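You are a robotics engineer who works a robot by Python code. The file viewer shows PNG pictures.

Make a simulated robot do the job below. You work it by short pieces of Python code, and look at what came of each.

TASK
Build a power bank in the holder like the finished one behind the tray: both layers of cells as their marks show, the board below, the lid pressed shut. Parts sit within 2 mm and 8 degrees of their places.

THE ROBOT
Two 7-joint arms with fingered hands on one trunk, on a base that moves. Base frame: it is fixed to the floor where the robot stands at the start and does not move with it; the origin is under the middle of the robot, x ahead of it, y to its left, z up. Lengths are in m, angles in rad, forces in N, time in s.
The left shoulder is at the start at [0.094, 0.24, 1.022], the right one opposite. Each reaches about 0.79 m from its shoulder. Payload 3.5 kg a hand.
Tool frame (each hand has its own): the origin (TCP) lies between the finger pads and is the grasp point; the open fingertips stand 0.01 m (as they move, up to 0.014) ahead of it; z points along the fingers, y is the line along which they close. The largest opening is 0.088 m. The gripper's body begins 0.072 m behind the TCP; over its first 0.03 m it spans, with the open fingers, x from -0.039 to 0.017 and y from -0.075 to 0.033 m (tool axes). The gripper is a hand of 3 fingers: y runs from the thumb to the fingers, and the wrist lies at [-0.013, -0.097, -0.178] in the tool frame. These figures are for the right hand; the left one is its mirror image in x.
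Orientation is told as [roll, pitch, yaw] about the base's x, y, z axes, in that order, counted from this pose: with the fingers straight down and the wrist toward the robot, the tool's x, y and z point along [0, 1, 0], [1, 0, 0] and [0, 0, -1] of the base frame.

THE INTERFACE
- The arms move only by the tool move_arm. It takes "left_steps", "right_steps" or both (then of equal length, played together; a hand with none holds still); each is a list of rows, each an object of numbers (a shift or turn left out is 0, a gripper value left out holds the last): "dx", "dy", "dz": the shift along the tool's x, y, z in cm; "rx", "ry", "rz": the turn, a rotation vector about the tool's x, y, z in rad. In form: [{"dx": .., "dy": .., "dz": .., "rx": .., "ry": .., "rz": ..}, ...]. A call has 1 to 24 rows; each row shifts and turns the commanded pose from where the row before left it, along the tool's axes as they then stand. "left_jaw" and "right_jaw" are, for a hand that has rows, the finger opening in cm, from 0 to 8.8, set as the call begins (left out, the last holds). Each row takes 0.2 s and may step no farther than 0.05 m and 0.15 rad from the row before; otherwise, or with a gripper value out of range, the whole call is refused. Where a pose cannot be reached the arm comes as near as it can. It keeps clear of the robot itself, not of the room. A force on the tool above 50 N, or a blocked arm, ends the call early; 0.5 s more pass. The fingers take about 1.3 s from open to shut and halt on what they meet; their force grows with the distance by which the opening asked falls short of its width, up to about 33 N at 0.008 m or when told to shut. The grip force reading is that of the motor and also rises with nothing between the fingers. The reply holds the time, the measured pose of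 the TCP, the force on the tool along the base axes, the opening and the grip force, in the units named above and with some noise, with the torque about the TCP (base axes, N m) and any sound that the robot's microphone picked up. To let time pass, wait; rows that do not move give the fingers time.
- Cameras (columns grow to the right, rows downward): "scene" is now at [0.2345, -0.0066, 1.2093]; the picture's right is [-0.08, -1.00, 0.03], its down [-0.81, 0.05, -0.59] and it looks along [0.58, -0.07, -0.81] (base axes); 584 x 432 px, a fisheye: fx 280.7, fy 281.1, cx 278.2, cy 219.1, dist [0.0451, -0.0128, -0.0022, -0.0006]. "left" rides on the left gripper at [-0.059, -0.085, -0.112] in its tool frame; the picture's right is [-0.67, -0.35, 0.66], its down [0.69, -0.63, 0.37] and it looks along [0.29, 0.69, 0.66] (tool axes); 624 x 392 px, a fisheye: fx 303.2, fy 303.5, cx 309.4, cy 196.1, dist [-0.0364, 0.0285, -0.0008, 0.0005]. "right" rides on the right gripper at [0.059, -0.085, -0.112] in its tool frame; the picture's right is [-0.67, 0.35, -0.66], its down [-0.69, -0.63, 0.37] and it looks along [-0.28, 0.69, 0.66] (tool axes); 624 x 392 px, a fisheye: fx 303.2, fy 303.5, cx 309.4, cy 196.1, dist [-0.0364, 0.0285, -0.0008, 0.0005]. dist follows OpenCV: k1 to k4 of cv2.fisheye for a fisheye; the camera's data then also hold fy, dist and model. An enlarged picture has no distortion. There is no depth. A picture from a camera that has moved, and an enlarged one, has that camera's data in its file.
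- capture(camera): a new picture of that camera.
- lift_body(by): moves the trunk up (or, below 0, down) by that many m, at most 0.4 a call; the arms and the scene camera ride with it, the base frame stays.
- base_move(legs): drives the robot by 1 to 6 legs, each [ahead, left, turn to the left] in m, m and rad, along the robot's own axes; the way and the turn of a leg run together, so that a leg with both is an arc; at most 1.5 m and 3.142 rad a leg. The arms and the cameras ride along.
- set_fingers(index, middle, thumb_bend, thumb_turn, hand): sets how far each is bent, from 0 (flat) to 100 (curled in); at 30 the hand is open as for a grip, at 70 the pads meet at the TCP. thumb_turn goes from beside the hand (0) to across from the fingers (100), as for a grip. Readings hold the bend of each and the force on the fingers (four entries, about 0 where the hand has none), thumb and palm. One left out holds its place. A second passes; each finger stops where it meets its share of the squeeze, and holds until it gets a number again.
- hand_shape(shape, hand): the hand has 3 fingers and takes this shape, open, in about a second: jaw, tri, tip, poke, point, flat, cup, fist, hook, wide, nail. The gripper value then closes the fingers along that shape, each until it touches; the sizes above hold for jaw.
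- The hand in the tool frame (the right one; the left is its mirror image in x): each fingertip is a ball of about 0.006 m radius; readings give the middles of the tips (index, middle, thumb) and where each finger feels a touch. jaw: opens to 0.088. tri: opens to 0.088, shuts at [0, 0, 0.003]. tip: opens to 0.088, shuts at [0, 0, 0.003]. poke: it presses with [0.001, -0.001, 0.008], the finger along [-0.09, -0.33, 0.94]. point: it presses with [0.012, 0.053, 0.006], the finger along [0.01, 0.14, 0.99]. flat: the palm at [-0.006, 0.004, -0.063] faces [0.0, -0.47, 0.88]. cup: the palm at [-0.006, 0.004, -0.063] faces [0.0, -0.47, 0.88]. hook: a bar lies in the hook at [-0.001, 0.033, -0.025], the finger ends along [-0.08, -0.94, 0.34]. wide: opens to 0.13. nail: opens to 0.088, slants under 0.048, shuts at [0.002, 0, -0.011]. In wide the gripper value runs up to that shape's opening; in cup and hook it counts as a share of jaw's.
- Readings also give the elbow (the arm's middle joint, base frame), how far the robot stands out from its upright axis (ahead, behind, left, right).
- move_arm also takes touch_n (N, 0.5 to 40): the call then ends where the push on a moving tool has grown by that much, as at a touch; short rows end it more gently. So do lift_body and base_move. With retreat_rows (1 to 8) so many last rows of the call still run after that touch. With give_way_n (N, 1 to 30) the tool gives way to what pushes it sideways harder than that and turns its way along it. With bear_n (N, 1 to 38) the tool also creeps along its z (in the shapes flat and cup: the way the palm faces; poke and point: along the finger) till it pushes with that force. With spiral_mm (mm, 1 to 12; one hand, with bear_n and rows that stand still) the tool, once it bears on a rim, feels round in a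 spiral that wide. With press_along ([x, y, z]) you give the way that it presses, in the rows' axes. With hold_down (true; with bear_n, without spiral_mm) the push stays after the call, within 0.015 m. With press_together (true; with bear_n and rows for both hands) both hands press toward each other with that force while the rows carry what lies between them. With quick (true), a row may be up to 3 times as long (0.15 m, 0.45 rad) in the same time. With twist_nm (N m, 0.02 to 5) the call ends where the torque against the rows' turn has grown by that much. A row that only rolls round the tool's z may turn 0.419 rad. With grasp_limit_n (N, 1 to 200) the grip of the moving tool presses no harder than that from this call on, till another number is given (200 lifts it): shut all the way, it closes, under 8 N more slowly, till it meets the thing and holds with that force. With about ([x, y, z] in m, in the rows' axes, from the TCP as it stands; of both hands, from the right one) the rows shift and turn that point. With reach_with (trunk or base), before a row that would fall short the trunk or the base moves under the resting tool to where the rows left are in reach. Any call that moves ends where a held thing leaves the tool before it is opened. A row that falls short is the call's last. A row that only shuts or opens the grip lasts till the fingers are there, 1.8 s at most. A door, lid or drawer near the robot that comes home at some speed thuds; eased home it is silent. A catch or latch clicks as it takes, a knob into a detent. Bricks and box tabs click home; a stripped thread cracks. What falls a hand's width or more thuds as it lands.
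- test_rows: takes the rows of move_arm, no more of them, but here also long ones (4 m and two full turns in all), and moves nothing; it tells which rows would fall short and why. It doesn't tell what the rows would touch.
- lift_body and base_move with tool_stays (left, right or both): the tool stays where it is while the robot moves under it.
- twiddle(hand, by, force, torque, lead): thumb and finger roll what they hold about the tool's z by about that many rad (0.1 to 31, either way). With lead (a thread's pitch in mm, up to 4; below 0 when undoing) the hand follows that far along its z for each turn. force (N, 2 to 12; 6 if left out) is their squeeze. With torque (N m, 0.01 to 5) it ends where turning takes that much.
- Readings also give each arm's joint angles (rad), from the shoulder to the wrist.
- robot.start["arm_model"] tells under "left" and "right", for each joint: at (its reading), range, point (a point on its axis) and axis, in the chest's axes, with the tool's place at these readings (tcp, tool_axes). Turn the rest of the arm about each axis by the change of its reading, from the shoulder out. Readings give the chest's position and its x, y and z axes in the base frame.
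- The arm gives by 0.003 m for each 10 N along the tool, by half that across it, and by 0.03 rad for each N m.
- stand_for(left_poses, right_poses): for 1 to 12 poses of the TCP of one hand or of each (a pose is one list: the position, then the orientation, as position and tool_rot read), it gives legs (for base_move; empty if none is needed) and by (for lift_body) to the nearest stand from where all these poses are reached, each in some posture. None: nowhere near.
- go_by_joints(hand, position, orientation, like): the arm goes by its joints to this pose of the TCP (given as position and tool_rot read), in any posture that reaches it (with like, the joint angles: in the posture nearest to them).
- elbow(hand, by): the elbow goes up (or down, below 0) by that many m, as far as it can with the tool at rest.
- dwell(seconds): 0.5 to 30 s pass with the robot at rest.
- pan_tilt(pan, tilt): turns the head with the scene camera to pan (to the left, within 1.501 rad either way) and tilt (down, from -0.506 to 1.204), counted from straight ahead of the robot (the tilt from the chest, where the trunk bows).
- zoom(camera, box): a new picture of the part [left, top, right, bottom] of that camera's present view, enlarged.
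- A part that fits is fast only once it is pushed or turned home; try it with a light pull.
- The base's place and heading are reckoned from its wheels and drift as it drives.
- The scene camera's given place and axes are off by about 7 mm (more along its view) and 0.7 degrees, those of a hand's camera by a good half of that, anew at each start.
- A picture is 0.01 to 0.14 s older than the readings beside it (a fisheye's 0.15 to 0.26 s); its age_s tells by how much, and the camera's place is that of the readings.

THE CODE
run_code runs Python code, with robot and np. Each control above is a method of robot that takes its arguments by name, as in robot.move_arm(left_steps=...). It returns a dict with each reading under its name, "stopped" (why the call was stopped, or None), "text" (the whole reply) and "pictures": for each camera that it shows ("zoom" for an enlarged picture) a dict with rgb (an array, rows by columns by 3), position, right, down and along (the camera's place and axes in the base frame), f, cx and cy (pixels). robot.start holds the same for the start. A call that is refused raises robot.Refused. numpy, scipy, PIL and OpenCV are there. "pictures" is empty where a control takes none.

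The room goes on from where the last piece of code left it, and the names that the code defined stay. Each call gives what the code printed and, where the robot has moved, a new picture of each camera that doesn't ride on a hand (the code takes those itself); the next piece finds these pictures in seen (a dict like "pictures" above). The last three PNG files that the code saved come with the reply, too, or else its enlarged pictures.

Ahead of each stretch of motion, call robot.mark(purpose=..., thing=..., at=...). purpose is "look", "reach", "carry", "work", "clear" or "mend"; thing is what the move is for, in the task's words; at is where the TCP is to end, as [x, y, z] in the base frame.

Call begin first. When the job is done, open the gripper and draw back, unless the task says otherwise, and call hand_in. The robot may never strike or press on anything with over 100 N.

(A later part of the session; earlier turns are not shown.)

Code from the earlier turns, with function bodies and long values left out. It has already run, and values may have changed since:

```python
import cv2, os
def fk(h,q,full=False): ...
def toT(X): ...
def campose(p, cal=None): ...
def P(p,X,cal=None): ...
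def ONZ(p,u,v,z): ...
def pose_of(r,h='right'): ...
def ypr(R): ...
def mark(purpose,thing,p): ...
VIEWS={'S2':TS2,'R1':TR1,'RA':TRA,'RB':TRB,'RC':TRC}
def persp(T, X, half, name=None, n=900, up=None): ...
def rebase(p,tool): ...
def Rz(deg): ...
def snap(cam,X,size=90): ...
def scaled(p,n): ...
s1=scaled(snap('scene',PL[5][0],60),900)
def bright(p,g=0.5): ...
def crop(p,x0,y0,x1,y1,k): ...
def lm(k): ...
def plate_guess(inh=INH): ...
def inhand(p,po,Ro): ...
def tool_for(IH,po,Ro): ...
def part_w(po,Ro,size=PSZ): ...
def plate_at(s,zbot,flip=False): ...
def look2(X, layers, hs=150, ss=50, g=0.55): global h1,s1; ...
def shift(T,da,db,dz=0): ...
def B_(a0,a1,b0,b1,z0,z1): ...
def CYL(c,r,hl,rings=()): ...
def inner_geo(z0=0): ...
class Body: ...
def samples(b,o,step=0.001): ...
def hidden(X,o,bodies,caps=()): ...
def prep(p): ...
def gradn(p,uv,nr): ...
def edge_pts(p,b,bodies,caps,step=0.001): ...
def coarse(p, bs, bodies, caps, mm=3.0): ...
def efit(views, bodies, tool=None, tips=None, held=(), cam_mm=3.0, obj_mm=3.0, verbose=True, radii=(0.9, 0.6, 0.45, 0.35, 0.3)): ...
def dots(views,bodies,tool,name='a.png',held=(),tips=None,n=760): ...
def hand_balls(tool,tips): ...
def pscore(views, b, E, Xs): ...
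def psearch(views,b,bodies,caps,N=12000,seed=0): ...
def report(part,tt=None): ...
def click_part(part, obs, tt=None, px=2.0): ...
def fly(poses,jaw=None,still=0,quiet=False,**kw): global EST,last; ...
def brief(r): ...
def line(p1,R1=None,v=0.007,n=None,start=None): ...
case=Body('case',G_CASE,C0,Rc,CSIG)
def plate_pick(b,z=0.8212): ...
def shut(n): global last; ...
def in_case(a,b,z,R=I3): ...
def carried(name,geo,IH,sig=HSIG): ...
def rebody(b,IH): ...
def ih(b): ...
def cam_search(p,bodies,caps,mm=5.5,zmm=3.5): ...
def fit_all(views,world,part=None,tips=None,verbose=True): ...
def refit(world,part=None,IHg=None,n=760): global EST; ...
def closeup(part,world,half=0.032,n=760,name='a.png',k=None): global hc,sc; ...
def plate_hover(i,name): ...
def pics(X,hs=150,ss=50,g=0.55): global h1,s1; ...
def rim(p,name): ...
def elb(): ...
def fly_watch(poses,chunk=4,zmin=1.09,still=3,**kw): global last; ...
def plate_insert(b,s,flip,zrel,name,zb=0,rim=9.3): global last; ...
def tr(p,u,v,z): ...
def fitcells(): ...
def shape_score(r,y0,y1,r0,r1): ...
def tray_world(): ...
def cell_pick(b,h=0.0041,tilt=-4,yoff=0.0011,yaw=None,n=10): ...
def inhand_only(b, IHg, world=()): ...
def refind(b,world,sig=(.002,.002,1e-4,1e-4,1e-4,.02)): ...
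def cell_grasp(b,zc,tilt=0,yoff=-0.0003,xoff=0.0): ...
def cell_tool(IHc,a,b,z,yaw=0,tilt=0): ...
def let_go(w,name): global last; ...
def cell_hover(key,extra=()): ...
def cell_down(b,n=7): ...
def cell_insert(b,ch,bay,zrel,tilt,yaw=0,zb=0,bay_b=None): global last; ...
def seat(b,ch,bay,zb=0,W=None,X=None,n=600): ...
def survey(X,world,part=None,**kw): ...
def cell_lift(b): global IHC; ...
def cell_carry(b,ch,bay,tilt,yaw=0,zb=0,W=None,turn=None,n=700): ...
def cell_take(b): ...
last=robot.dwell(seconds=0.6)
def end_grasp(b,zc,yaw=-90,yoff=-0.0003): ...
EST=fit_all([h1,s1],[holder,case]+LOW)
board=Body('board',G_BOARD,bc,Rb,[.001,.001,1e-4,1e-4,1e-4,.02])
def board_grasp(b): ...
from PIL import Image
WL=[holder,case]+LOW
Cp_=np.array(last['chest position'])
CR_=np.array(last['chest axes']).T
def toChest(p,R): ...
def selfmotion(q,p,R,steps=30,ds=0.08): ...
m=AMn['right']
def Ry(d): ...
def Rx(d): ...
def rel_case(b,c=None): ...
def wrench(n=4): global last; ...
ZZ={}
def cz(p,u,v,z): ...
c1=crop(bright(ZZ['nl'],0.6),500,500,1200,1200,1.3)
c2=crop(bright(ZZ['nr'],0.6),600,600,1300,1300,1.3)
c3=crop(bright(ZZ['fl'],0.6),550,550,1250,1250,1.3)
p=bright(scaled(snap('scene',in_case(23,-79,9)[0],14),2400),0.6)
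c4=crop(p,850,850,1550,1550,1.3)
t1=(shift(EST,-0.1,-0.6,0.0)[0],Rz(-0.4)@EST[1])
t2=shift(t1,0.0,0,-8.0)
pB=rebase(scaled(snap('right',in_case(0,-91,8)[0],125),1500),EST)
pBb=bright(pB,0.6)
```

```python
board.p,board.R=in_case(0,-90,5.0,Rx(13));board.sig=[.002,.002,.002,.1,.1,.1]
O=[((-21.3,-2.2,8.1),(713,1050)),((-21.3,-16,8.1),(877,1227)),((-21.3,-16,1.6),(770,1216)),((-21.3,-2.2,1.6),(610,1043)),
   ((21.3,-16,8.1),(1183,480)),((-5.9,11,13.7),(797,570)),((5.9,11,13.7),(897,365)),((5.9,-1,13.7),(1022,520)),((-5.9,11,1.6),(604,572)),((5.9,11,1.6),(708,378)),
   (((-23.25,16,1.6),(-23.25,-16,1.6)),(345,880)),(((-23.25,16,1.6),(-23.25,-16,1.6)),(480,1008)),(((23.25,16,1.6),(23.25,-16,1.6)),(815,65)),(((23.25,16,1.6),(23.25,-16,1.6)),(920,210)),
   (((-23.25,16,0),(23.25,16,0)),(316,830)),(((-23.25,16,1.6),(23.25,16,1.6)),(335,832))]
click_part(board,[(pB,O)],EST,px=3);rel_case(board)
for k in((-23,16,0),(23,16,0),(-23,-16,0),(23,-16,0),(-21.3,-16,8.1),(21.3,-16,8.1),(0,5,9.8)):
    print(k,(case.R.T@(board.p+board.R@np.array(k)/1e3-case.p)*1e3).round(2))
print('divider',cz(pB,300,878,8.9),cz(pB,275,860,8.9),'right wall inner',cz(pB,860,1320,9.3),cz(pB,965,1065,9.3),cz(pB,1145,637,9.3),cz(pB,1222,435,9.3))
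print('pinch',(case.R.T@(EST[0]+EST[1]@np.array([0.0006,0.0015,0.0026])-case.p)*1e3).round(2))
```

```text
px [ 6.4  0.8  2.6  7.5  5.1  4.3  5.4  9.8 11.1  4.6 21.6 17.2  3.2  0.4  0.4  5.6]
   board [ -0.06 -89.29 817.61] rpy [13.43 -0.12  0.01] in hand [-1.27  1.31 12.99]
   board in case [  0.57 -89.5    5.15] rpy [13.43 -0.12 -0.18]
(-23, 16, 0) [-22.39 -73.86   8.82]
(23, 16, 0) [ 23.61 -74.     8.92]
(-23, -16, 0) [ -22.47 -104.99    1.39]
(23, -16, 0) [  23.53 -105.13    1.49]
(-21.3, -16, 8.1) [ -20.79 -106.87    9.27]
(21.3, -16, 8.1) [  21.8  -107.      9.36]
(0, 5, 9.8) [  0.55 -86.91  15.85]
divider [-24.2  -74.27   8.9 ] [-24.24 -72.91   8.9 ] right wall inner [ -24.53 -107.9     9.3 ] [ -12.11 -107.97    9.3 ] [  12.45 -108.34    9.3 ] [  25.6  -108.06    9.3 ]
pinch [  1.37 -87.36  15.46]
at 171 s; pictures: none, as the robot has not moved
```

```python
mark('mend','board',shift(EST,-0.4,-1.0,-6)[0])
t1=shift(EST,-0.4,-1.1,0.0)
fly(line(*t1,n=3),still=3); print(last['right_joint angles'],last['right_fingertips'])
survey(in_case(0,-85,8)[0],WL,None,hs=150,ss=46,n=800)
pB=rebase(scaled(snap('right',in_case(0,-91,8)[0],125),1500),EST);Image.fromarray(bright(pB,0.6)['rgb']).save('a.png')
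```

```text
t 172.6 read [ -8.2 -70.  830.2] [-0.5  2.9 -0.9] est [ -9.2 -69.6 830.6] F [ 0.2  1.4 -0.3] w 0.0112 g 10.7 ff [7.9, 0.0, 0.0, 0.1, 8.1, 0.0] 
   > right_mean force: [-0.25, 0.12, 1.16]
   > right_touch: [[0.0006, 0.0071, 0.0032], -, [0.0013, -0.0053, 0.0016]]
   > stops so far: 1
[2.4, 1.276, -2.283, 2.501, -2.611, 1.187, -1.536] [[0.001, 0.0116, 0.003], [-0.0073, -0.0028, -0.0485], [0.0011, -0.0089, 0.0019]]
coarse [0.1 0.3 0.2]
tool off [-0.2  0.3  0.5  1.8  0.8  0.7] true [ -9.2 -69.7 830.1] [-0.74  3.08 -1.49]
   [('right', 'holder', 124, 191, 0.06), ('right', 'case', 435, 458, 0.07), ('scene', 'holder', 86, 201, 0.16), ('scene', 'case', 537, 735, 0.11)]
   case [ -0.91   0.13 812.45] rpy [-0.   -0.    0.14] sd [0.11 0.07 0.01] [0.   0.   0.07]
   true-read [-0.9  0.3 -0.1]
at 173 s; pictures: scene, a.png
```

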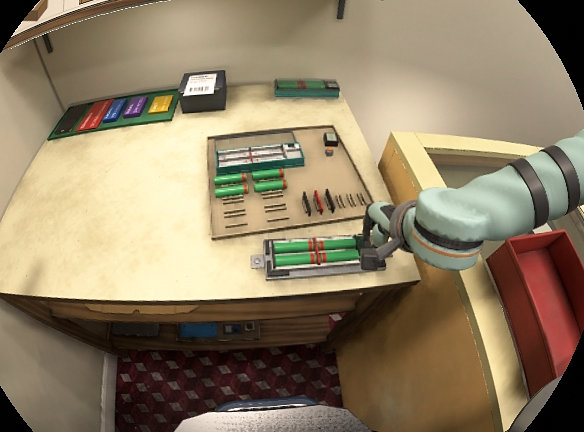

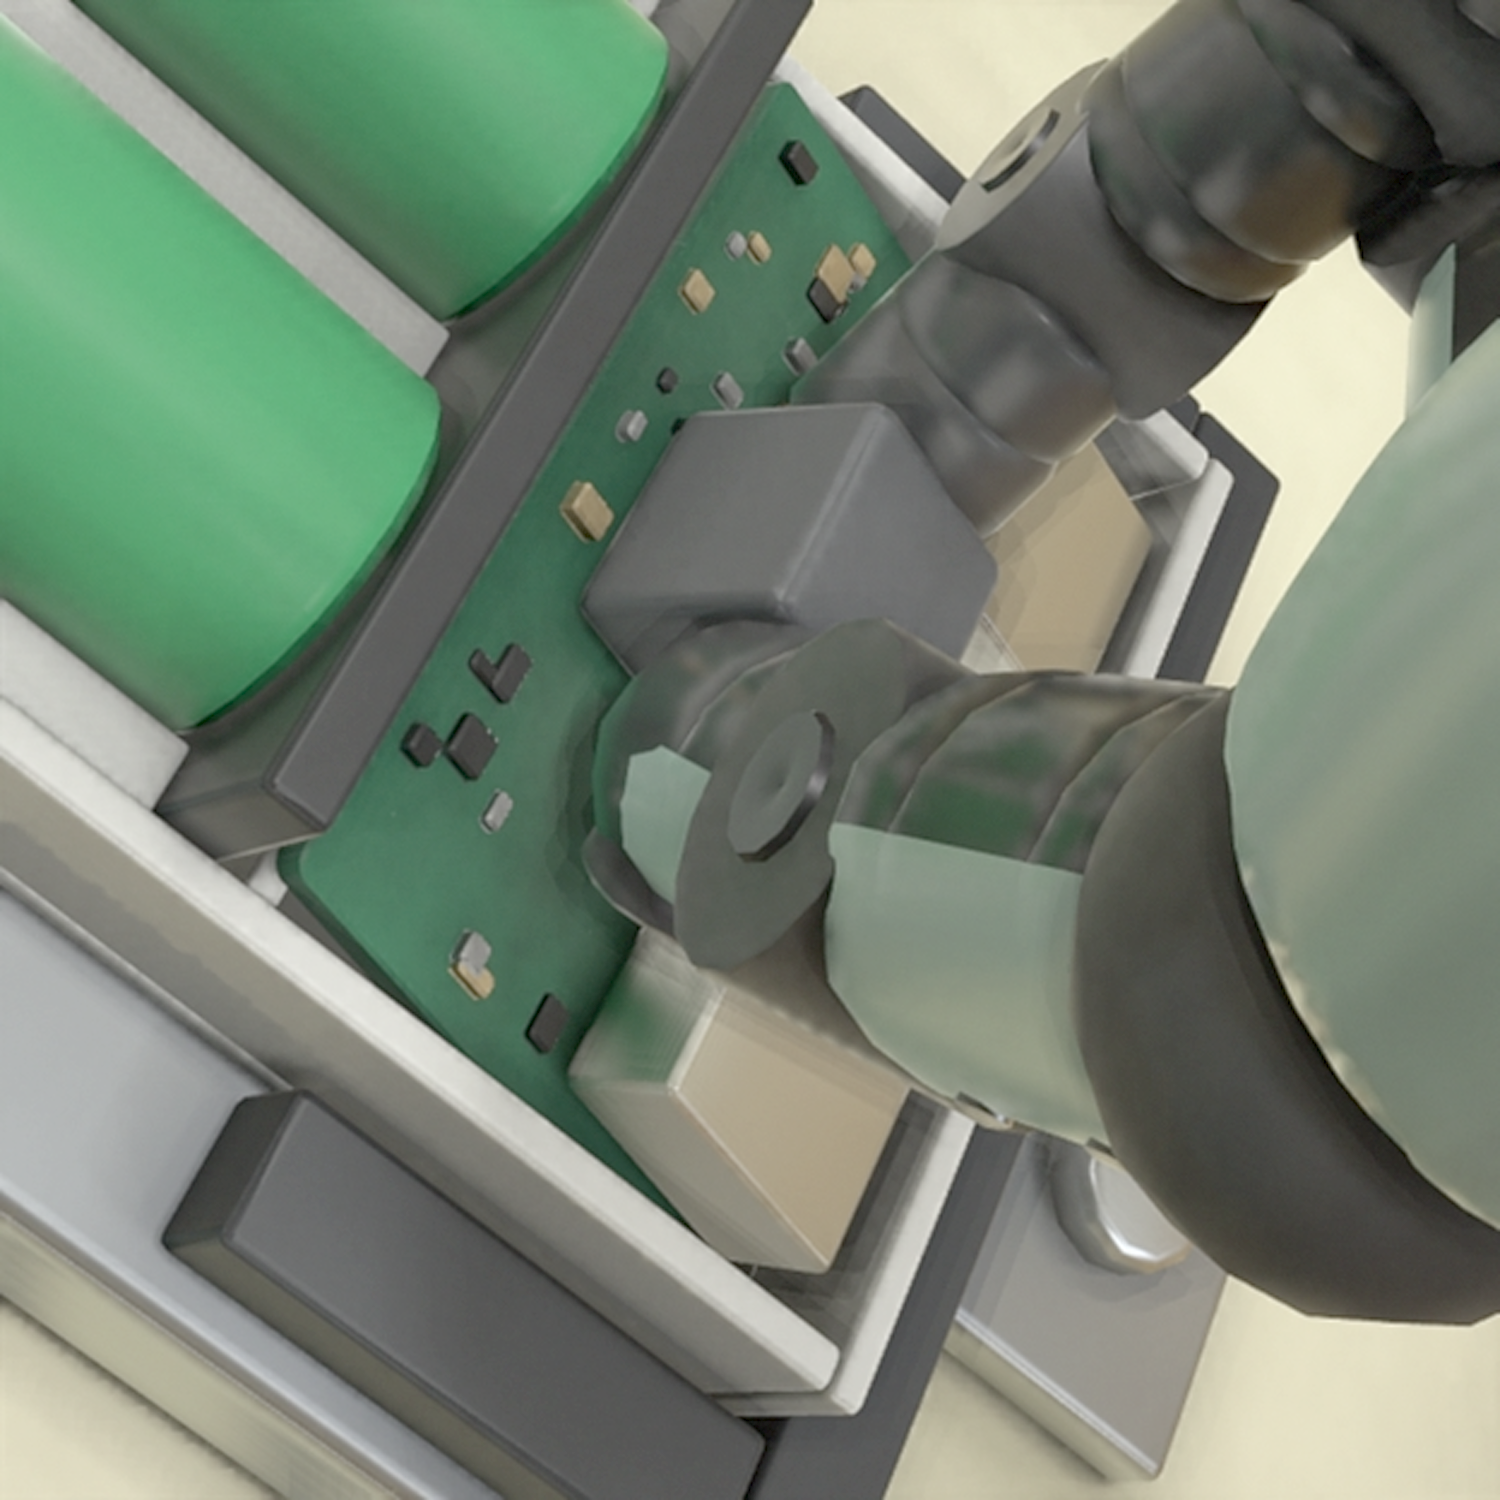

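```python
O=[((-21.3,-2.2,8.1),(672,1088)),((-21.3,-16,8.1),(826,1275)),((-21.3,-2.2,1.6),(568,1076)),
   ((21.3,-16,8.1),(1152,542)),((-5.9,11,13.7),(779,605)),((5.9,11,13.7),(883,402)),((5.9,-1,13.7),(1000,572)),((-5.9,11,1.6),(579,603)),((5.9,11,1.6),(688,413)),
   (((23.25,16,1.6),(23.25,-16,1.6)),(800,100)),(((23.25,16,1.6),(23.25,-16,1.6)),(912,262)),
   (((-23.25,16,0),(23.25,16,0)),(280,855)),(((-23.25,16,1.6),(23.25,16,1.6)),(303,855))]
click_part(board,[(pB,O)],EST,px=3);rel_case(board)
for k in((-23,16,0),(23,16,0),(-23,-16,0),(23,-16,0),(-21.3,-16,8.1),(21.3,-16,8.1),(0,5,9.8)):
    print(k,(case.R.T@(board.p+board.R@np.array(k)/1e3-case.p)*1e3).round(2))
print('divider',cz(pB,275,902,8.9),cz(pB,250,884,8.9),'right wall inner',cz(pB,840,1358,9.3),cz(pB,950,1108,9.3),cz(pB,1125,675,9.3),cz(pB,1208,462,9.3))
print('pinch',(case.R.T@(EST[0]+EST[1]@np.array([0.0006,0.0015,0.0026])-case.p)*1e3).round(2))
```

```text
px [0.1 3.3 6.6 5.1 3.5 4.4 7.3 7.  2.3 1.1 6.  1.4 5.2]
   board [  0.14 -90.11 815.72] rpy [15.58  0.68 -2.16] in hand [-0.93  1.96 14.33]
   board in case [  0.83 -90.24   3.27] rpy [15.58  0.68 -2.29]
(-23, 16, 0) [-21.48 -73.92   7.84]
(23, 16, 0) [ 24.48 -75.76   7.29]
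(-23, -16, 0) [ -22.82 -104.72   -0.76]
(23, -16, 0) [  23.14 -106.56   -1.3 ]
(-21.3, -16, 8.1) [ -21.11 -106.96    7.03]
(21.3, -16, 8.1) [  21.45 -108.67    6.52]
(0, 5, 9.8) [  1.05 -88.06  14.05]
divider [-24.04 -74.28   8.9 ] [-24.09 -72.95   8.9 ] right wall inner [ -24.65 -107.89    9.3 ] [ -12.42 -108.26    9.3 ] [  11.81 -108.13    9.3 ] [  25.56 -107.87    9.3 ]
pinch [  1.06 -88.41  14.96]
at 173 s; pictures: none, as the robot has not moved
```

```python
board.use=False;board.sig=None
survey(in_case(0,-85,8)[0],WL+[board],None,hs=170,ss=46,n=800)
rebase(pB,EST)
th=np.degrees(np.arcsin(8.9/32))
board.p,board.R=in_case(0.3,-89.5,4.45,Rx(th));board.sig=[.002,.002,.00005,.002,.004,.05]
click_part(board,[(pB,O)],EST,px=3);rel_case(board)
for k in((-23,16,0),(23,16,0),(-23,-16,0),(23,-16,0),(-21.3,-16,8.1),(21.3,-16,8.1),(0,5,9.8)):
    print(k,(case.R.T@(board.p+board.R@np.array(k)/1e3-case.p)*1e3).round(2))
print('divider',cz(pB,275,902,8.9),cz(pB,250,884,8.9),'right wall inner',cz(pB,840,1358,9.3),cz(pB,950,1108,9.3),cz(pB,1125,675,9.3),cz(pB,1208,462,9.3))
IH=ih(board)
t=tool_for(IH,*in_case(-0.1,-91.4,10.2,Ry(0.5)));print(t[0]*1e3,ypr(t[1]))
q=np.array(last['right_joint angles']);off=fk('right',q)[0]-toChest(*pose_of(last))[0]
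pc,Rc_=toChest(*t)
for i,qq,el in selfmotion(q,pc+off,Rc_,steps=9)[::3]:
    print('  ',i,qq.round(2),'margin',round(min((qq-m['rng'][:,0]).min(),(m['rng'][:,1]-qq).min()),3),'elbow',toT(Cp_+CR_@el).round(3))
```

```text
coarse [ 0.1 -0.2 -0. ]
tool off [-0.2  0.3  0.4  2.   0.4  0.7] true [ -9.1 -69.8 830. ] [-0.69  3.1  -1.37]
   [('right', 'holder', 131, 199, 0.06), ('right', 'case', 507, 534, 0.07), ('scene', 'holder', 87, 193, 0.16), ('scene', 'case', 529, 730, 0.11)]
   case [ -0.89   0.1  812.45] rpy [-0.   -0.    0.11] sd [0.11 0.07 0.01] [0.   0.   0.06]
   true-read [-0.9  0.2 -0.2]
px [4.4 1.4 9.2 6.8 2.9 7.5 8.2 8.7 6.1 2.1 3.5 0.2 4.1]
   board [ -0.48 -89.5  816.8 ] rpy [16.12  0.75 -1.89] in hand [-0.26  1.2  13.15]
   board in case [  0.24 -89.59   4.35] rpy [16.12  0.75 -2.  ]
(-23, 16, 0) [-22.15 -73.43   9.09]
(23, 16, 0) [ 23.82 -75.04   8.48]
(-23, -16, 0) [ -23.34 -104.15    0.21]
(23, -16, 0) [  22.63 -105.76   -0.4 ]
(-21.3, -16, 8.1) [ -21.62 -106.46    7.97]
(21.3, -16, 8.1) [  20.95 -107.95    7.41]
(0, 5, 9.8) [  0.45 -87.52  15.15]
divider [-24.01 -74.37   8.9 ] [-24.06 -73.03   8.9 ] right wall inner [ -24.6  -107.91    9.3 ] [ -12.39 -108.26    9.3 ] [  11.8  -108.09    9.3 ] [  25.53 -107.82    9.3 ]
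[ -9.5782 -68.0043 835.1614] [  0.6395   2.8543 -17.5079]
   -9 [ 2.15  1.16 -1.9   2.47 -2.66  1.74 -1.94] margin 0.048 elbow [-0.106 -0.282  1.156]
   -6 [ 2.26  1.12 -2.03  2.46 -2.61  1.63 -1.84] margin 0.051 elbow [-0.108 -0.268  1.179]
   -3 [ 2.38  1.07 -2.16  2.46 -2.55  1.51 -1.74] margin 0.055 elbow [-0.111 -0.251  1.201]
   0 [ 2.48  1.01 -2.28  2.45 -2.5   1.4  -1.64] margin 0.06 elbow [-0.115 -0.23   1.224]
   3 [ 2.58  0.93 -2.4   2.45 -2.46  1.27 -1.53] margin 0.064 elbow [-0.121 -0.206  1.245]
   6 [ 2.66  0.84 -2.5   2.44 -2.42  1.14 -1.41] margin 0.069 elbow [-0.128 -0.178  1.263]
   9 [ 2.74  0.74 -2.59  2.44 -2.39  1.01 -1.29] margin -0.021 elbow [-0.137 -0.147  1.278]
at 173 s; pictures: a.png
```

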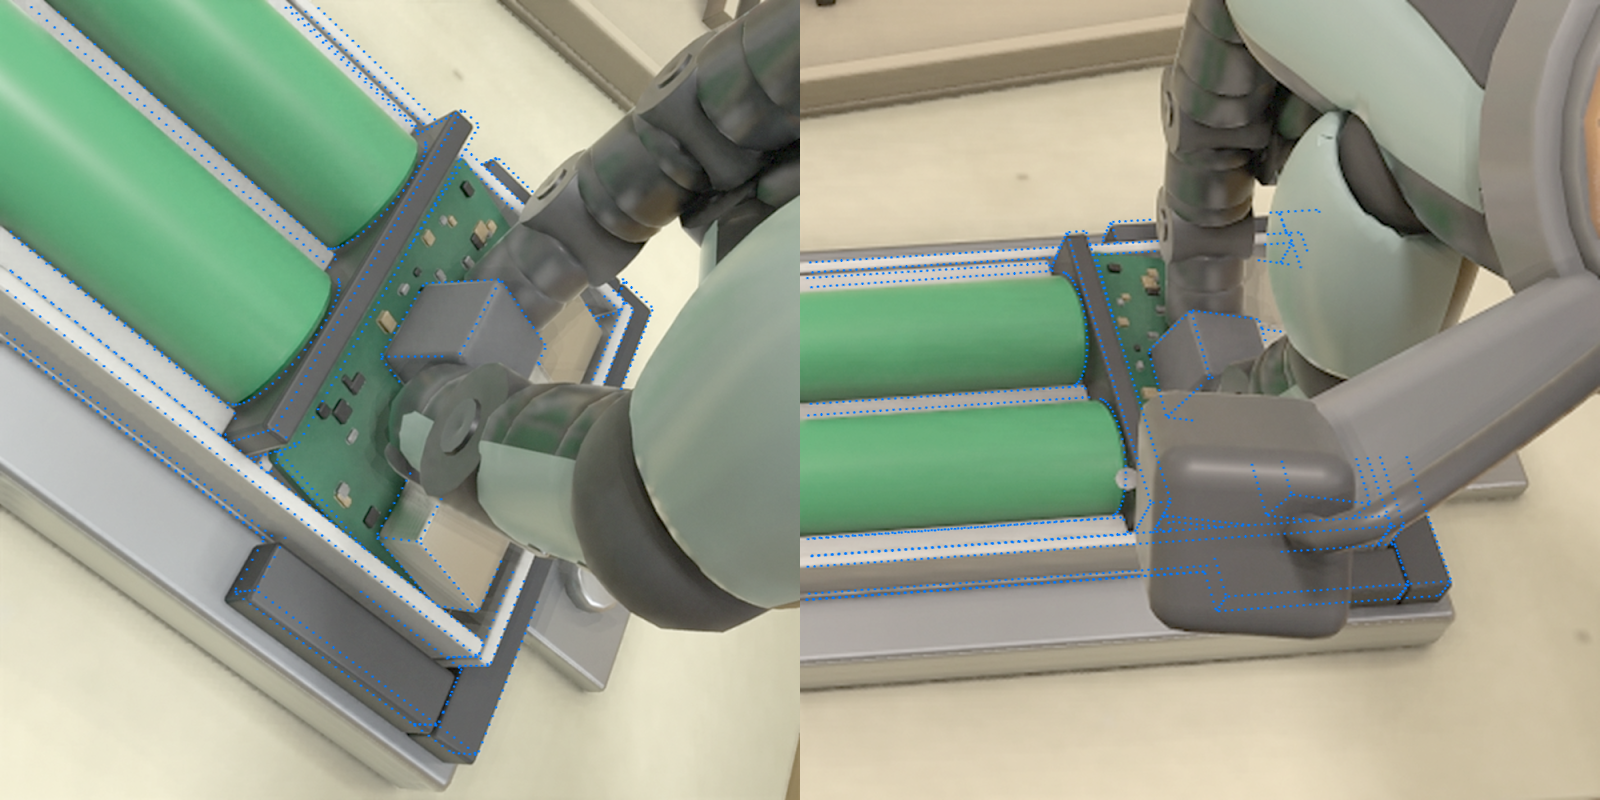

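```python
board.p,board.R=in_case(0.0,-89.6,4.45,Rz(-1.3)@Ry(0.3)@Rx(16.1));IH=ih(board)
def board_pose(bL,zL,th,yaw=0,a=-0.1):
    R=Rz(yaw)@Rx(th);c=np.array([a,bL,zL])-R@np.array([0,16,0]);return in_case(*c,R)
ps=[tool_for(IH,*board_pose(bL,zL,th,yw)) for bL,zL,th,yw in((-74.3,9.7,15,-1.0),(-74.4,10.3,11.5,-0.7),(-74.5,10.6,7.5,-0.4),(-74.8,10.6,3.8,-0.2),(-75.2,10.6,1.1,0),(-75.4,10.6,0,0))]
fly(ps,still=3);print(last['right_joint angles'],last['right_fingertips'])
rebody(board,IH);board.use=False;board.sig=None
survey(in_case(0,-85,8)[0],WL+[board],None,hs=190,ss=46,n=800);rebody(board,IH);rel_case(board)
pB=rebase(scaled(snap('right',in_case(0,-91,10)[0],135),1500),EST);Image.fromarray(bright(pB,0.6)['rgb']).save('b.png')
```

```text
t 174.4 read [ -8.4 -68.5 836. ] [ -0.    2.2 -17.3] est [ -9.3 -68.  835.5] F [-0.5 -0.2 -1.1] w 0.0107 g 10.4 ff [8.0, 0.0, 0.0, 0.1, 8.0, 0.1] 
   > right_mean force: [-0.13, -0.06, -0.41]
   > right_touch: [[0.0013, 0.0081, 0.0029], -, [0.0009, -0.0039, 0.0013]]
   > stops so far: 1
[2.484, 1.007, -2.286, 2.459, -2.522, 1.408, -1.618] [[0.001, 0.0116, 0.003], [-0.0073, -0.0028, -0.0485], [0.0004, -0.0092, 0.0027]]
coarse [ 0.3 -0.3  0.3]
tool off [ 0.3  0.3  0.3  1.9  7.8 -2.2] true [ -8.6 -68.3 836. ] [ -0.27   3.04 -17.38]
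   [('right', 'holder', 142, 176, 0.16), ('right', 'case', 554, 605, 0.12), ('scene', 'holder', 49, 153, 0.15), ('scene', 'case', 366, 679, 0.1)]
   case [ -0.24  -0.16 812.46] rpy [-0.   -0.    0.03] sd [0.13 0.13 0.01] [0.   0.   0.08]
   true-read [-0.2  0.2 -0. ]
   board in case [ -0.02 -91.44  11.11] rpy [ 0.12  0.44 -0.05]
at 174 s; pictures: scene, a.png, b.png
```

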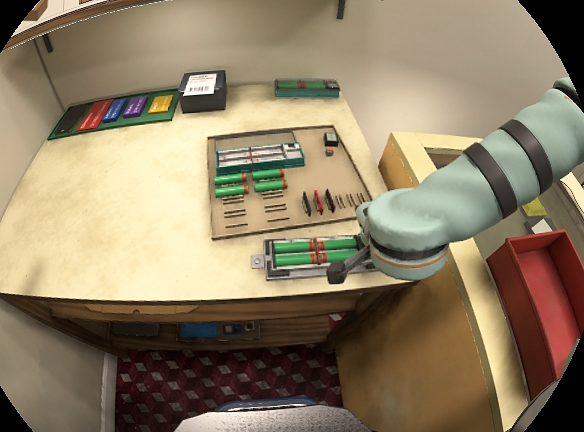

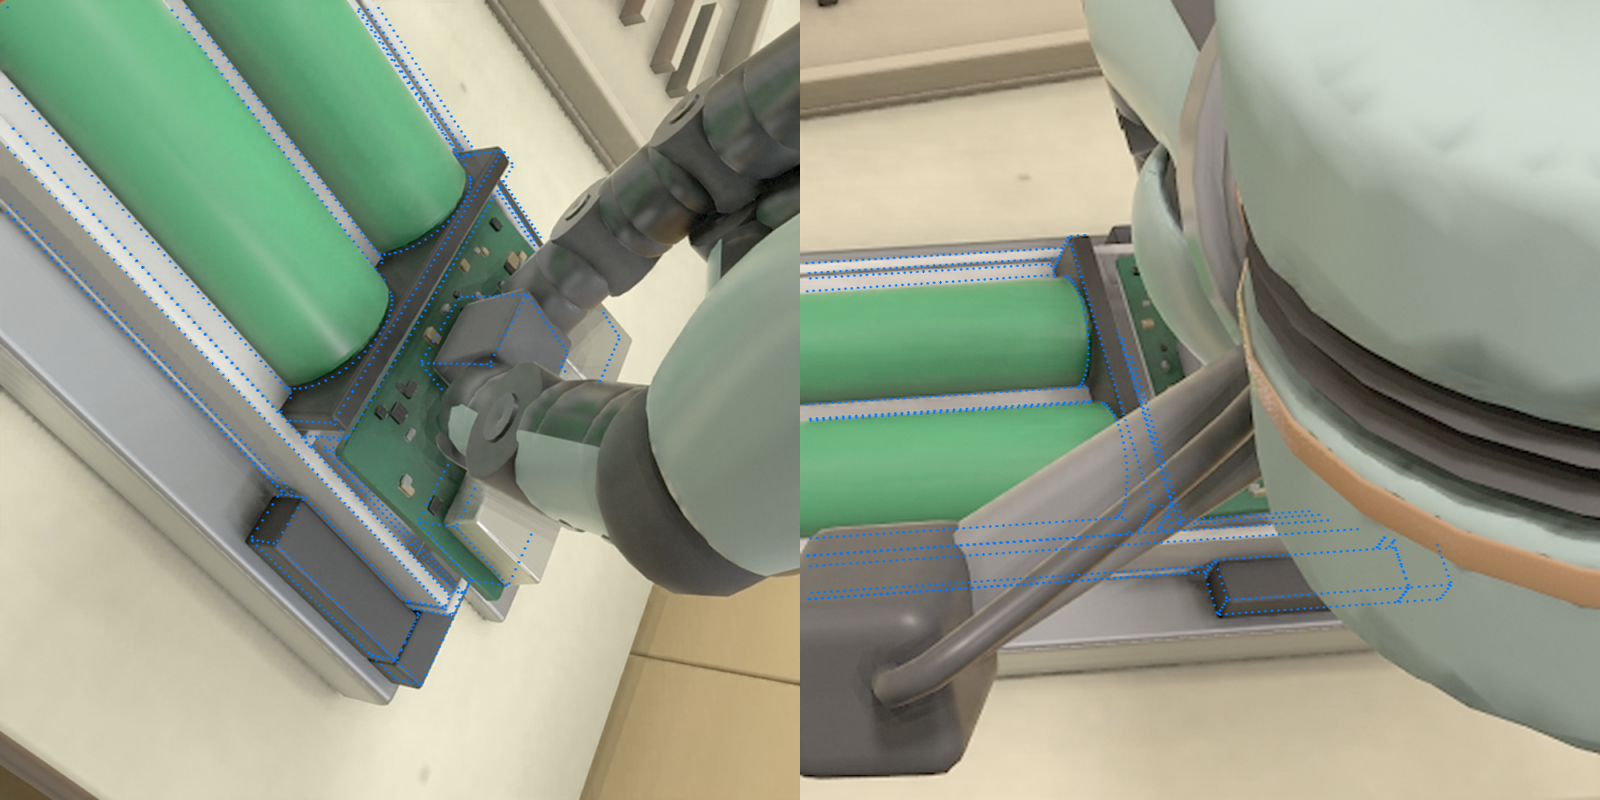

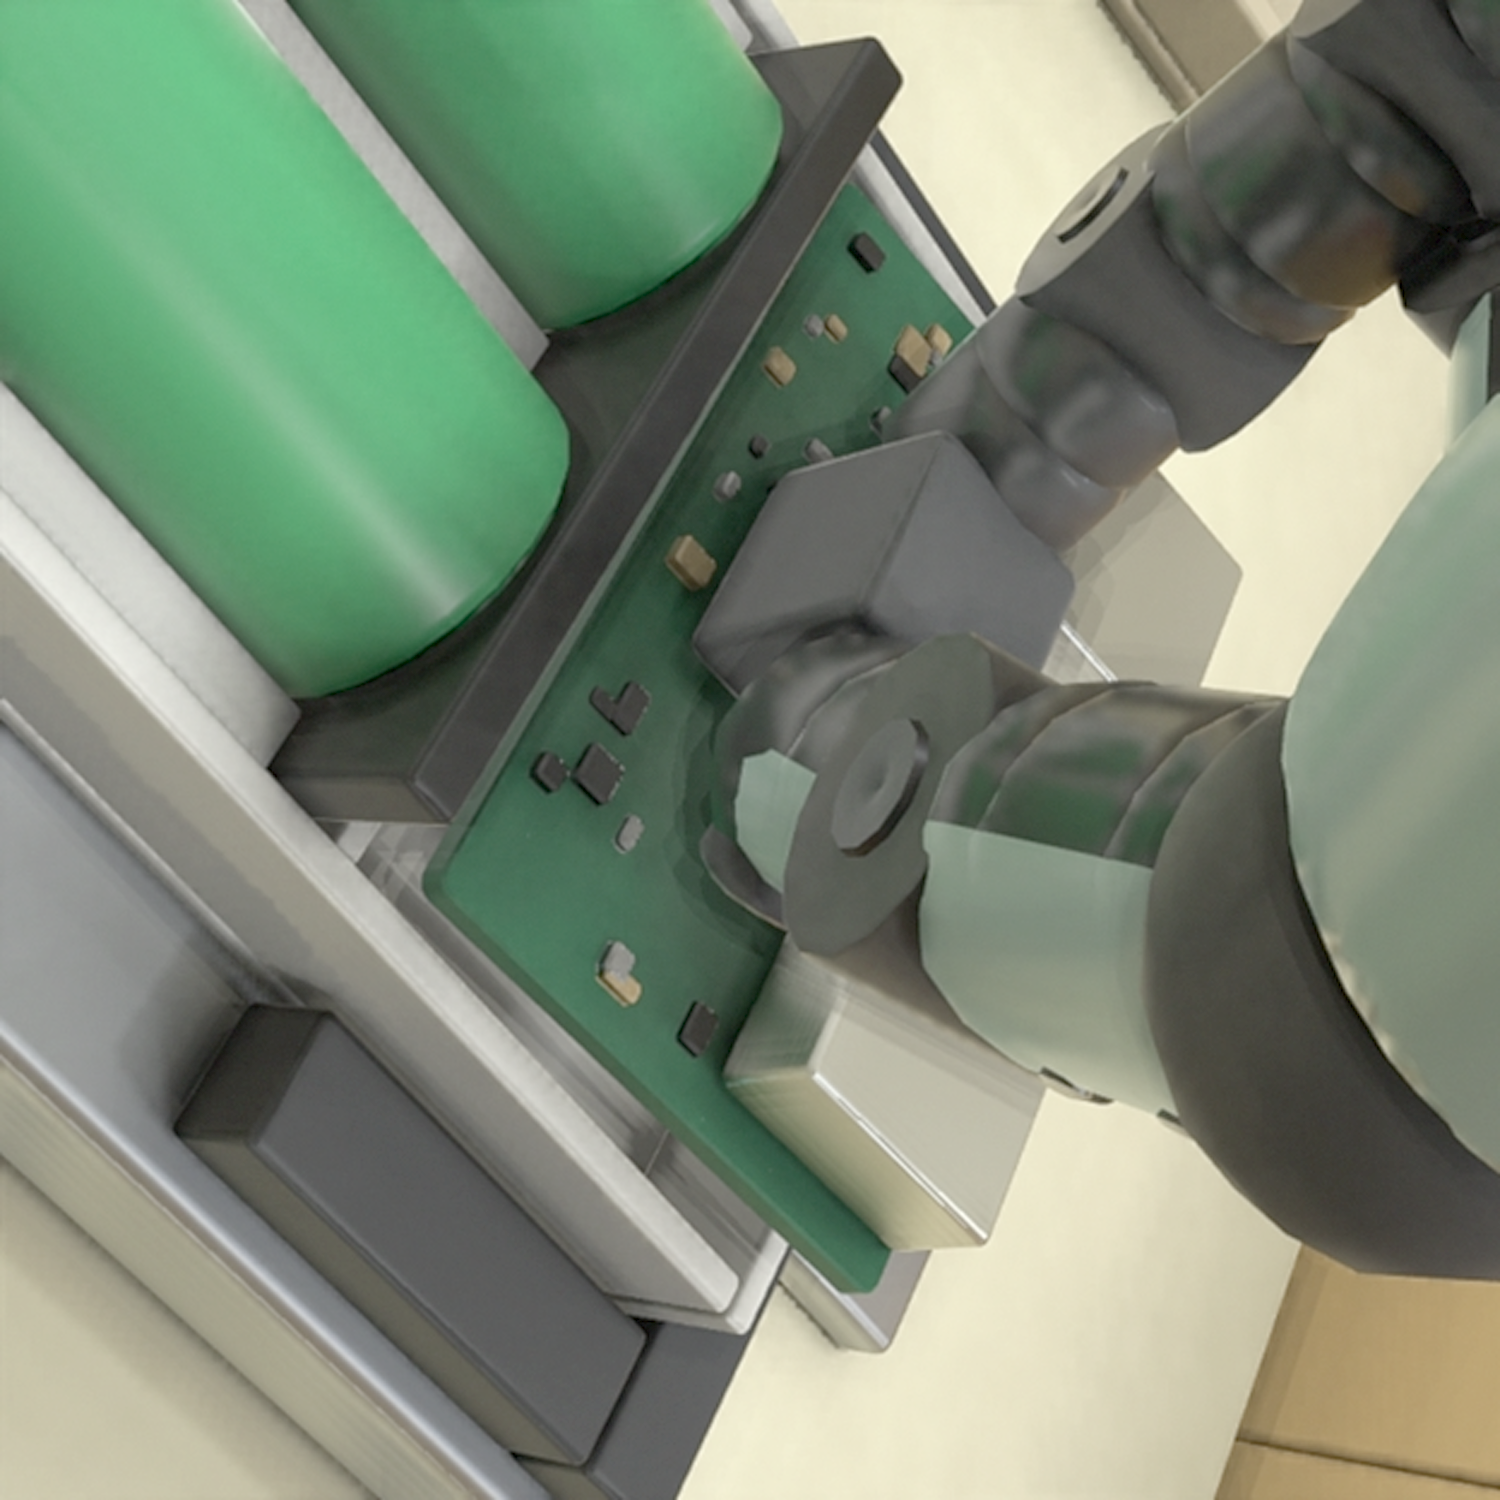

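```python
O=[((-21.3,-2.2,8.1),(813,1074)),((-21.3,-16,8.1),(990,1247)),((-21.3,-2.2,1.6),(722,1082)),((-21.3,-16,1.6),(890,1250)),
   ((21.3,-16,8.1),(1245,574)),((-5.9,11,13.7),(865,612)),((5.9,11,13.7),(950,430)),((5.9,-1,13.7),(1077,577)),((-5.9,11,1.6),(690,642)),((5.9,11,1.6),(781,476)),
   (((23.25,16,1.6),(23.25,-16,1.6)),(858,188)),(((23.25,16,1.6),(23.25,-16,1.6)),(975,325)),
   (((-23.25,16,0),(-23.25,-16,0)),(450,922)),(((-23.25,16,0),(-23.25,-16,0)),(820,1275)),(((-23.25,-16,1.6),(23.25,-16,1.6)),(883,1272)),
   (((-23.25,16,0),(23.25,16,0)),(428,862)),(((-23.25,16,1.6),(23.25,16,1.6)),(452,862))]
board.R=board.R@Rx(-8);board.sig=[.001,.001,.001,.1,.03,.03]
click_part(board,[(pB,O)],EST,px=3);rel_case(board)
def corners():
    for k in((-23,16,0),(23,16,0),(-23,-16,0),(23,-16,0),(0,5,10.5)):
        print(k,(case.R.T@(board.p+board.R@np.array(k)/1e3-case.p)*1e3).round(2))
corners()
print('divider',cz(pB,357,862,8.9),cz(pB,337,843,8.9),'near wall inner',cz(pB,400,910,9.3),cz(pB,700,1225,9.3),'right wall inner',cz(pB,738,1290,9.3),cz(pB,772,1232,9.3),'outer',cz(pB,752,1318,9.3),cz(pB,790,1245,9.3),'far wall outer',cz(pB,872,150,9.3),cz(pB,990,315,9.3))
p=bright(scaled(snap('scene',in_case(5,-78,10)[0],30),1300),0.6);p['adj']=s1['adj'];pS=p
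im=p['rgb'].copy()
for k in((-23.25,16,0),(23.25,16,0),(-23.25,16,1.6),(23.25,16,1.6)):
    qq=P(p,board.p+board.R@np.array(k)/1e3);cv2.circle(im,(int(qq[0]),int(qq[1])),3,(255,255,0),-1)
for a in(-24.3,24.1):
    for b_,z in((-74.73,8.9),(-73.17,8.9)):
        qq=P(p,in_case(a,b_,z)[0]);cv2.circle(im,(int(qq[0]),int(qq[1])),3,(0,128,255),-1)
Image.fromarray(im).save('a.png')
```

```text
px [ 0.5  4.1  5.9  3.7  4.1  8.   4.1 12.9  7.8  5.1  0.5  2.6 13.5  9.2  1.6  6.4  3.2]
   board [ -0.33 -93.49 824.1 ] rpy [-8.93  4.34 -1.79] in hand [-2.24  0.83 13.12]
   board in case [ -0.15 -93.34  11.65] rpy [-8.93  4.34 -1.82]
(-23, 16, 0) [-22.75 -76.8   10.91]
(23, 16, 0) [ 23.09 -78.26   7.43]
(-23, -16, 0) [ -23.39 -108.41   15.86]
(23, -16, 0) [  22.46 -109.87   12.38]
(0, 5, 10.5) [  0.79 -86.79  21.22]
divider [-23.83 -74.57   8.9 ] [-23.91 -73.08   8.9 ] near wall inner [-24.07 -77.73   9.3 ] [ -23.83 -103.73    9.3 ] right wall inner [ -24.67 -108.16    9.3 ] [ -21.33 -108.54    9.3 ] outer [ -25.13 -109.94    9.3 ] [ -21.09 -110.15    9.3 ] far wall outer [ 25.76 -77.8    9.3 ] [ 26.22 -91.53   9.3 ]
at 174 s; pictures: a.png
```

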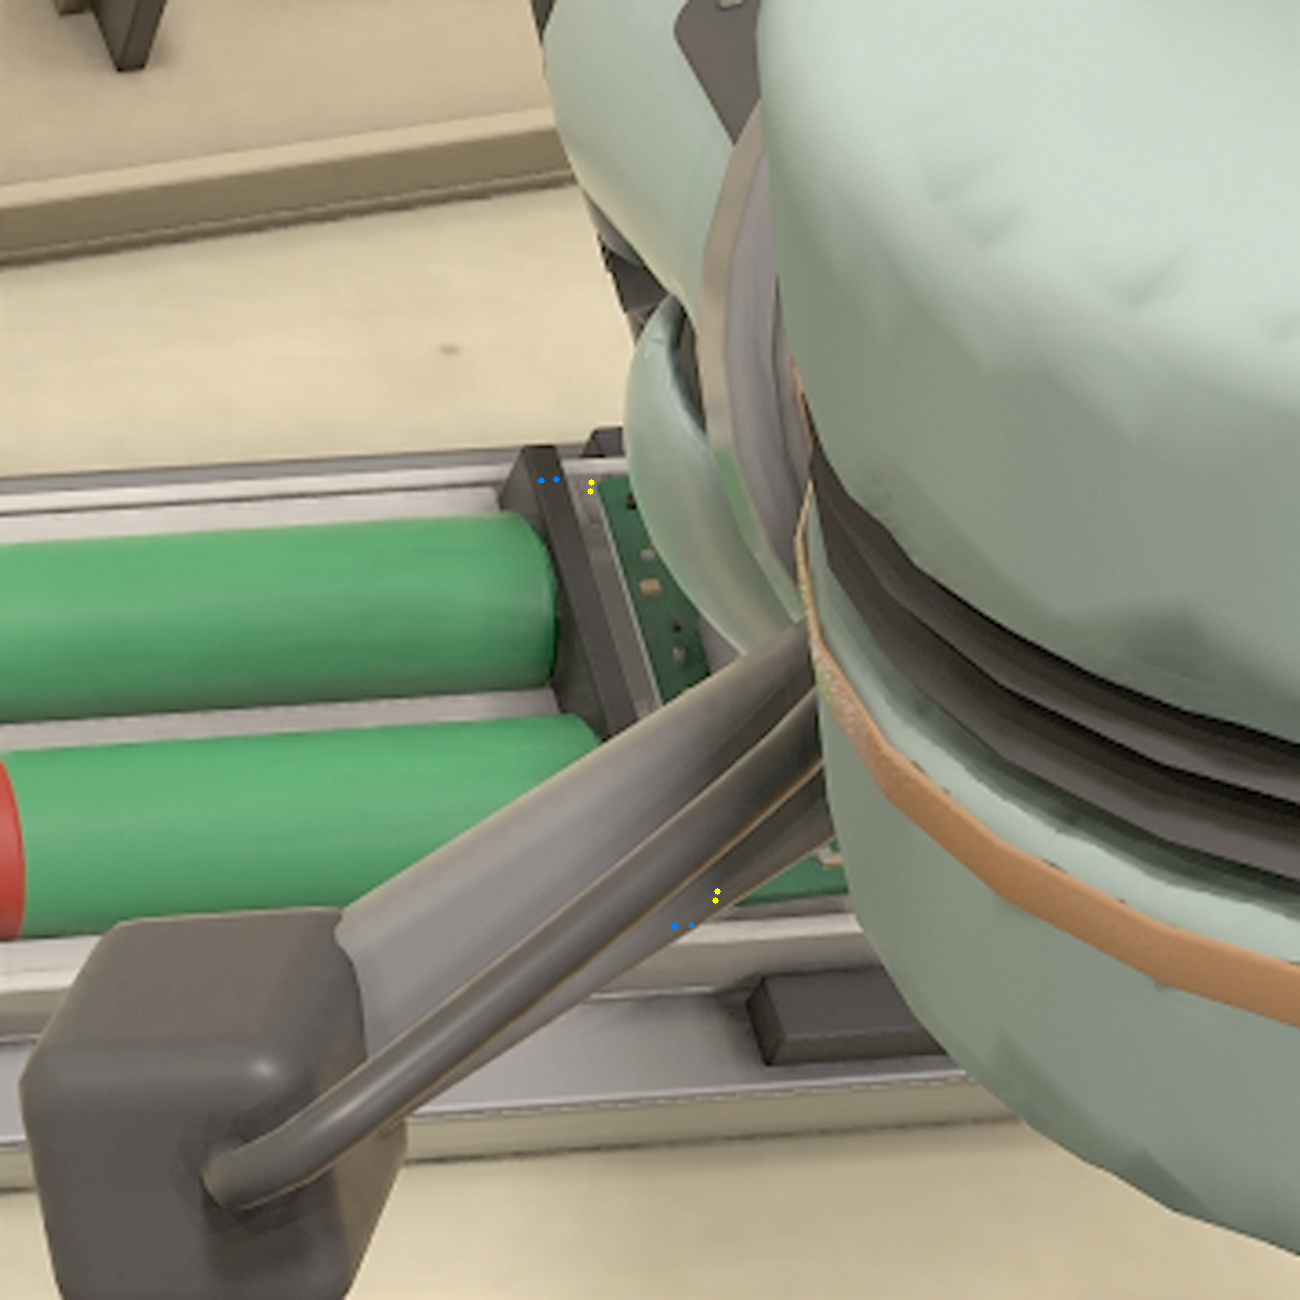

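```python
Xb=np.array([0.2868,-0.025,0.807])
tRC=persp(VIEWS['RC'],Xb,0.027,None,1000,up=[1,0,0]);tRB=persp(VIEWS['RB'],Xb,0.027,None,1000,up=[1,0,0])
Image.fromarray(np.concatenate([bright(tRC,0.6)['rgb'],bright(tRB,0.6)['rgb']],1)).save('a.png')
for k in VIEWS: print(k,(campose(VIEWS[k][0])[0]-Xb).round(3))
print((campose(pB)[0]-board.p).round(3))
```

```text
S2 [-0.512  0.135  0.409]
R1 [-0.415  0.201  0.39 ]
RA [-0.346 -0.027  0.27 ]
RB [-0.247  0.082  0.22 ]
RC [-0.142  0.126  0.167]
[-0.075  0.096  0.105]
at 174 s; pictures: a.png
```

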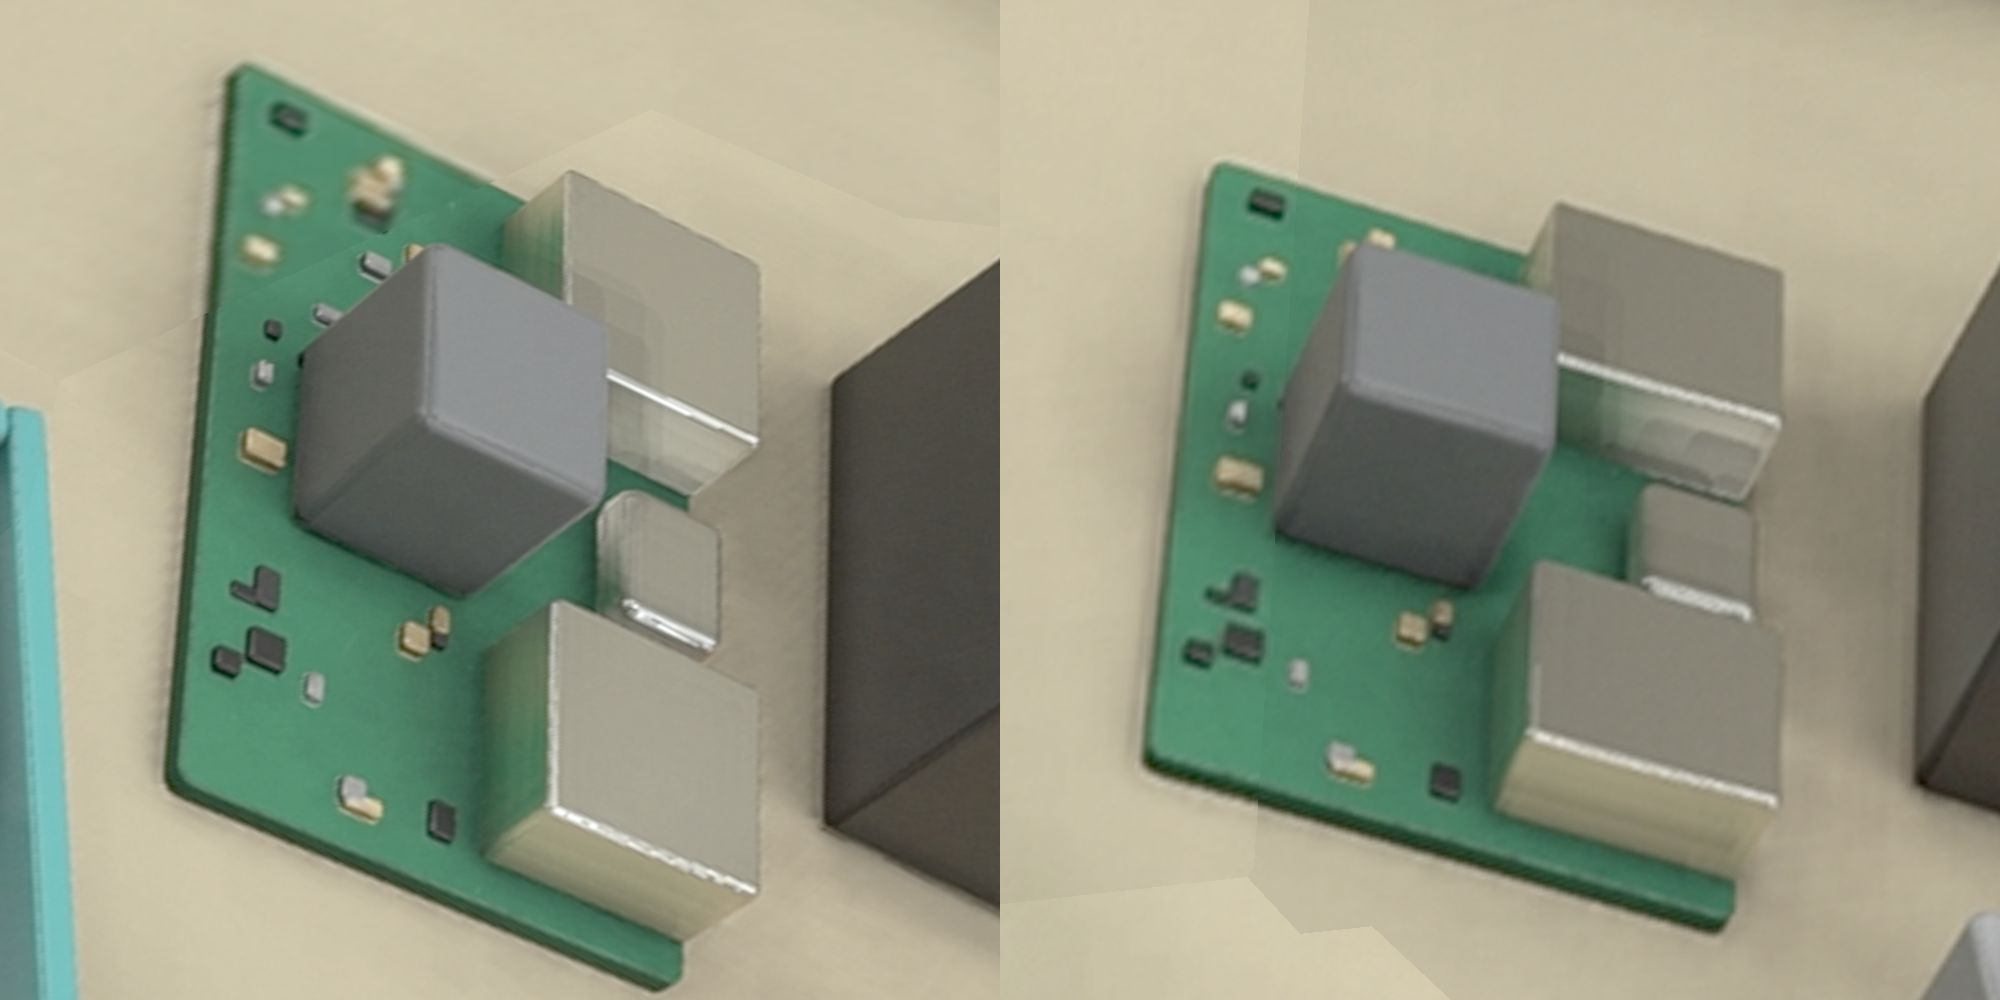

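```python
z0=0.8029
def onb(u,v,z): return ONZ(tRC,u,v,z0+z/1e3)
L1,L2=onb(167,770,0.25),onb(226,85,0.25);N1,N2=onb(185,798,0.2),onb(650,988,0.2);R1_,R2_=onb(684,970,1.4),onb(690,503,1.4);F1,F2=onb(255,66,1.4),onb(520,198,1.4)
yl=np.degrees(np.arctan2(*(L2-L1)[1::-1]));yn=np.degrees(np.arctan2(*(N1-N2)[1::-1]))-90;print('yaw',yl,yn)
Rb=Rz((yl*2+yn)/3);lc=lambda X:(X@Rb)*1e3
bl,br=(lc(L1)[1]+lc(L2)[1])/2,(lc(R1_)[1]+lc(R2_)[1])/2;an,af=(lc(N1)[0]+lc(N2)[0])/2,(lc(F1)[0]+lc(F2)[0])/2
print('size',af-an,bl-br);cb=np.array([(an+af)/2,(bl+br)/2,z0*1e3])
PT=[((555,810),8.1,(813,1074)),((757,892),8.1,(990,1247)),((482,857),1.6,(722,1082)),((685,941),1.6,(890,1250)),((761,265),8.1,(1245,574)),
((428,415),13.4,(865,612)),((437,243),13.4,(950,430)),((608,323),13.4,(1077,577)),((292,515),1.6,(690,642)),((304,350),1.6,(781,476)),
((290,118),2.1,(867,251)),((263,450),2.1,(690,562)),((227,660),2.1,(550,772)),((266,650),2.1,(599,773)),((314,689),2.1,(629,833)),((441,822),2.1,(699,1028)),((273,329),2.1,(758,446)),((260,249),2.1,(779,366)),((657,991),0.1,(848,1293)),((168,785),0.2,(424,885))]
BF=[tuple(lc(onb(*a,z))-cb) for a,z,_ in PT];print(np.array(BF).round(2))
board.sig=[.002,.002,.002,.1,.1,.1]
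click_part(board,[(pB,[(k,uv) for k,(_,_,uv) in zip(BF,PT)])],EST,px=2);rel_case(board);corners()
```

```text
yaw -2.267514284131465 -2.2812476525130165
size 47.39146354191462 32.27221144578623
[[-21.33  -2.28   8.1 ]
 [-21.08 -15.6    8.1 ]
 [-21.02  -2.48   1.6 ]
 [-20.99 -15.98   1.6 ]
 [ 20.92 -15.9    8.1 ]
 [ -5.28  10.42  13.4 ]
 [  5.93  10.4   13.4 ]
 [  6.2   -0.93  13.4 ]
 [ -5.16  10.66   1.6 ]
 [  5.76  10.64   1.6 ]
 [ 20.54  12.95   2.1 ]
 [ -2.33  13.07   2.1 ]
 [-16.1   14.27   2.1 ]
 [-14.51  11.98   2.1 ]
 [-15.61   8.9    2.1 ]
 [-20.33   0.57   2.1 ]
 [  5.73  13.02   2.1 ]
 [ 10.61  14.23   2.1 ]
 [-23.63 -15.31   0.1 ]
 [-23.35  15.97   0.2 ]]
px [2.9 6.7 2.2 5.1 1.3 8.2 2.7 4.3 2.1 2.5 0.7 1.9 1.5 2.4 2.4 3.5 0.5 3.9 3.7 2.1]
   board [ -0.64 -93.18 824.38] rpy [-9.55  4.84 -1.83] in hand [-2.03  0.51 12.78]
   board in case [ -0.45 -93.03  11.92] rpy [-9.55  4.84 -1.87]
(-23, 16, 0) [-23.06 -76.5   11.22]
(23, 16, 0) [ 22.75 -78.     7.34]
(-23, -16, 0) [ -23.64 -108.06   16.51]
(23, -16, 0) [  22.17 -109.55   12.63]
(0, 5, 10.5) [  0.57 -86.38  21.42]
at 174 s; pictures: none, as the robot has not moved
```

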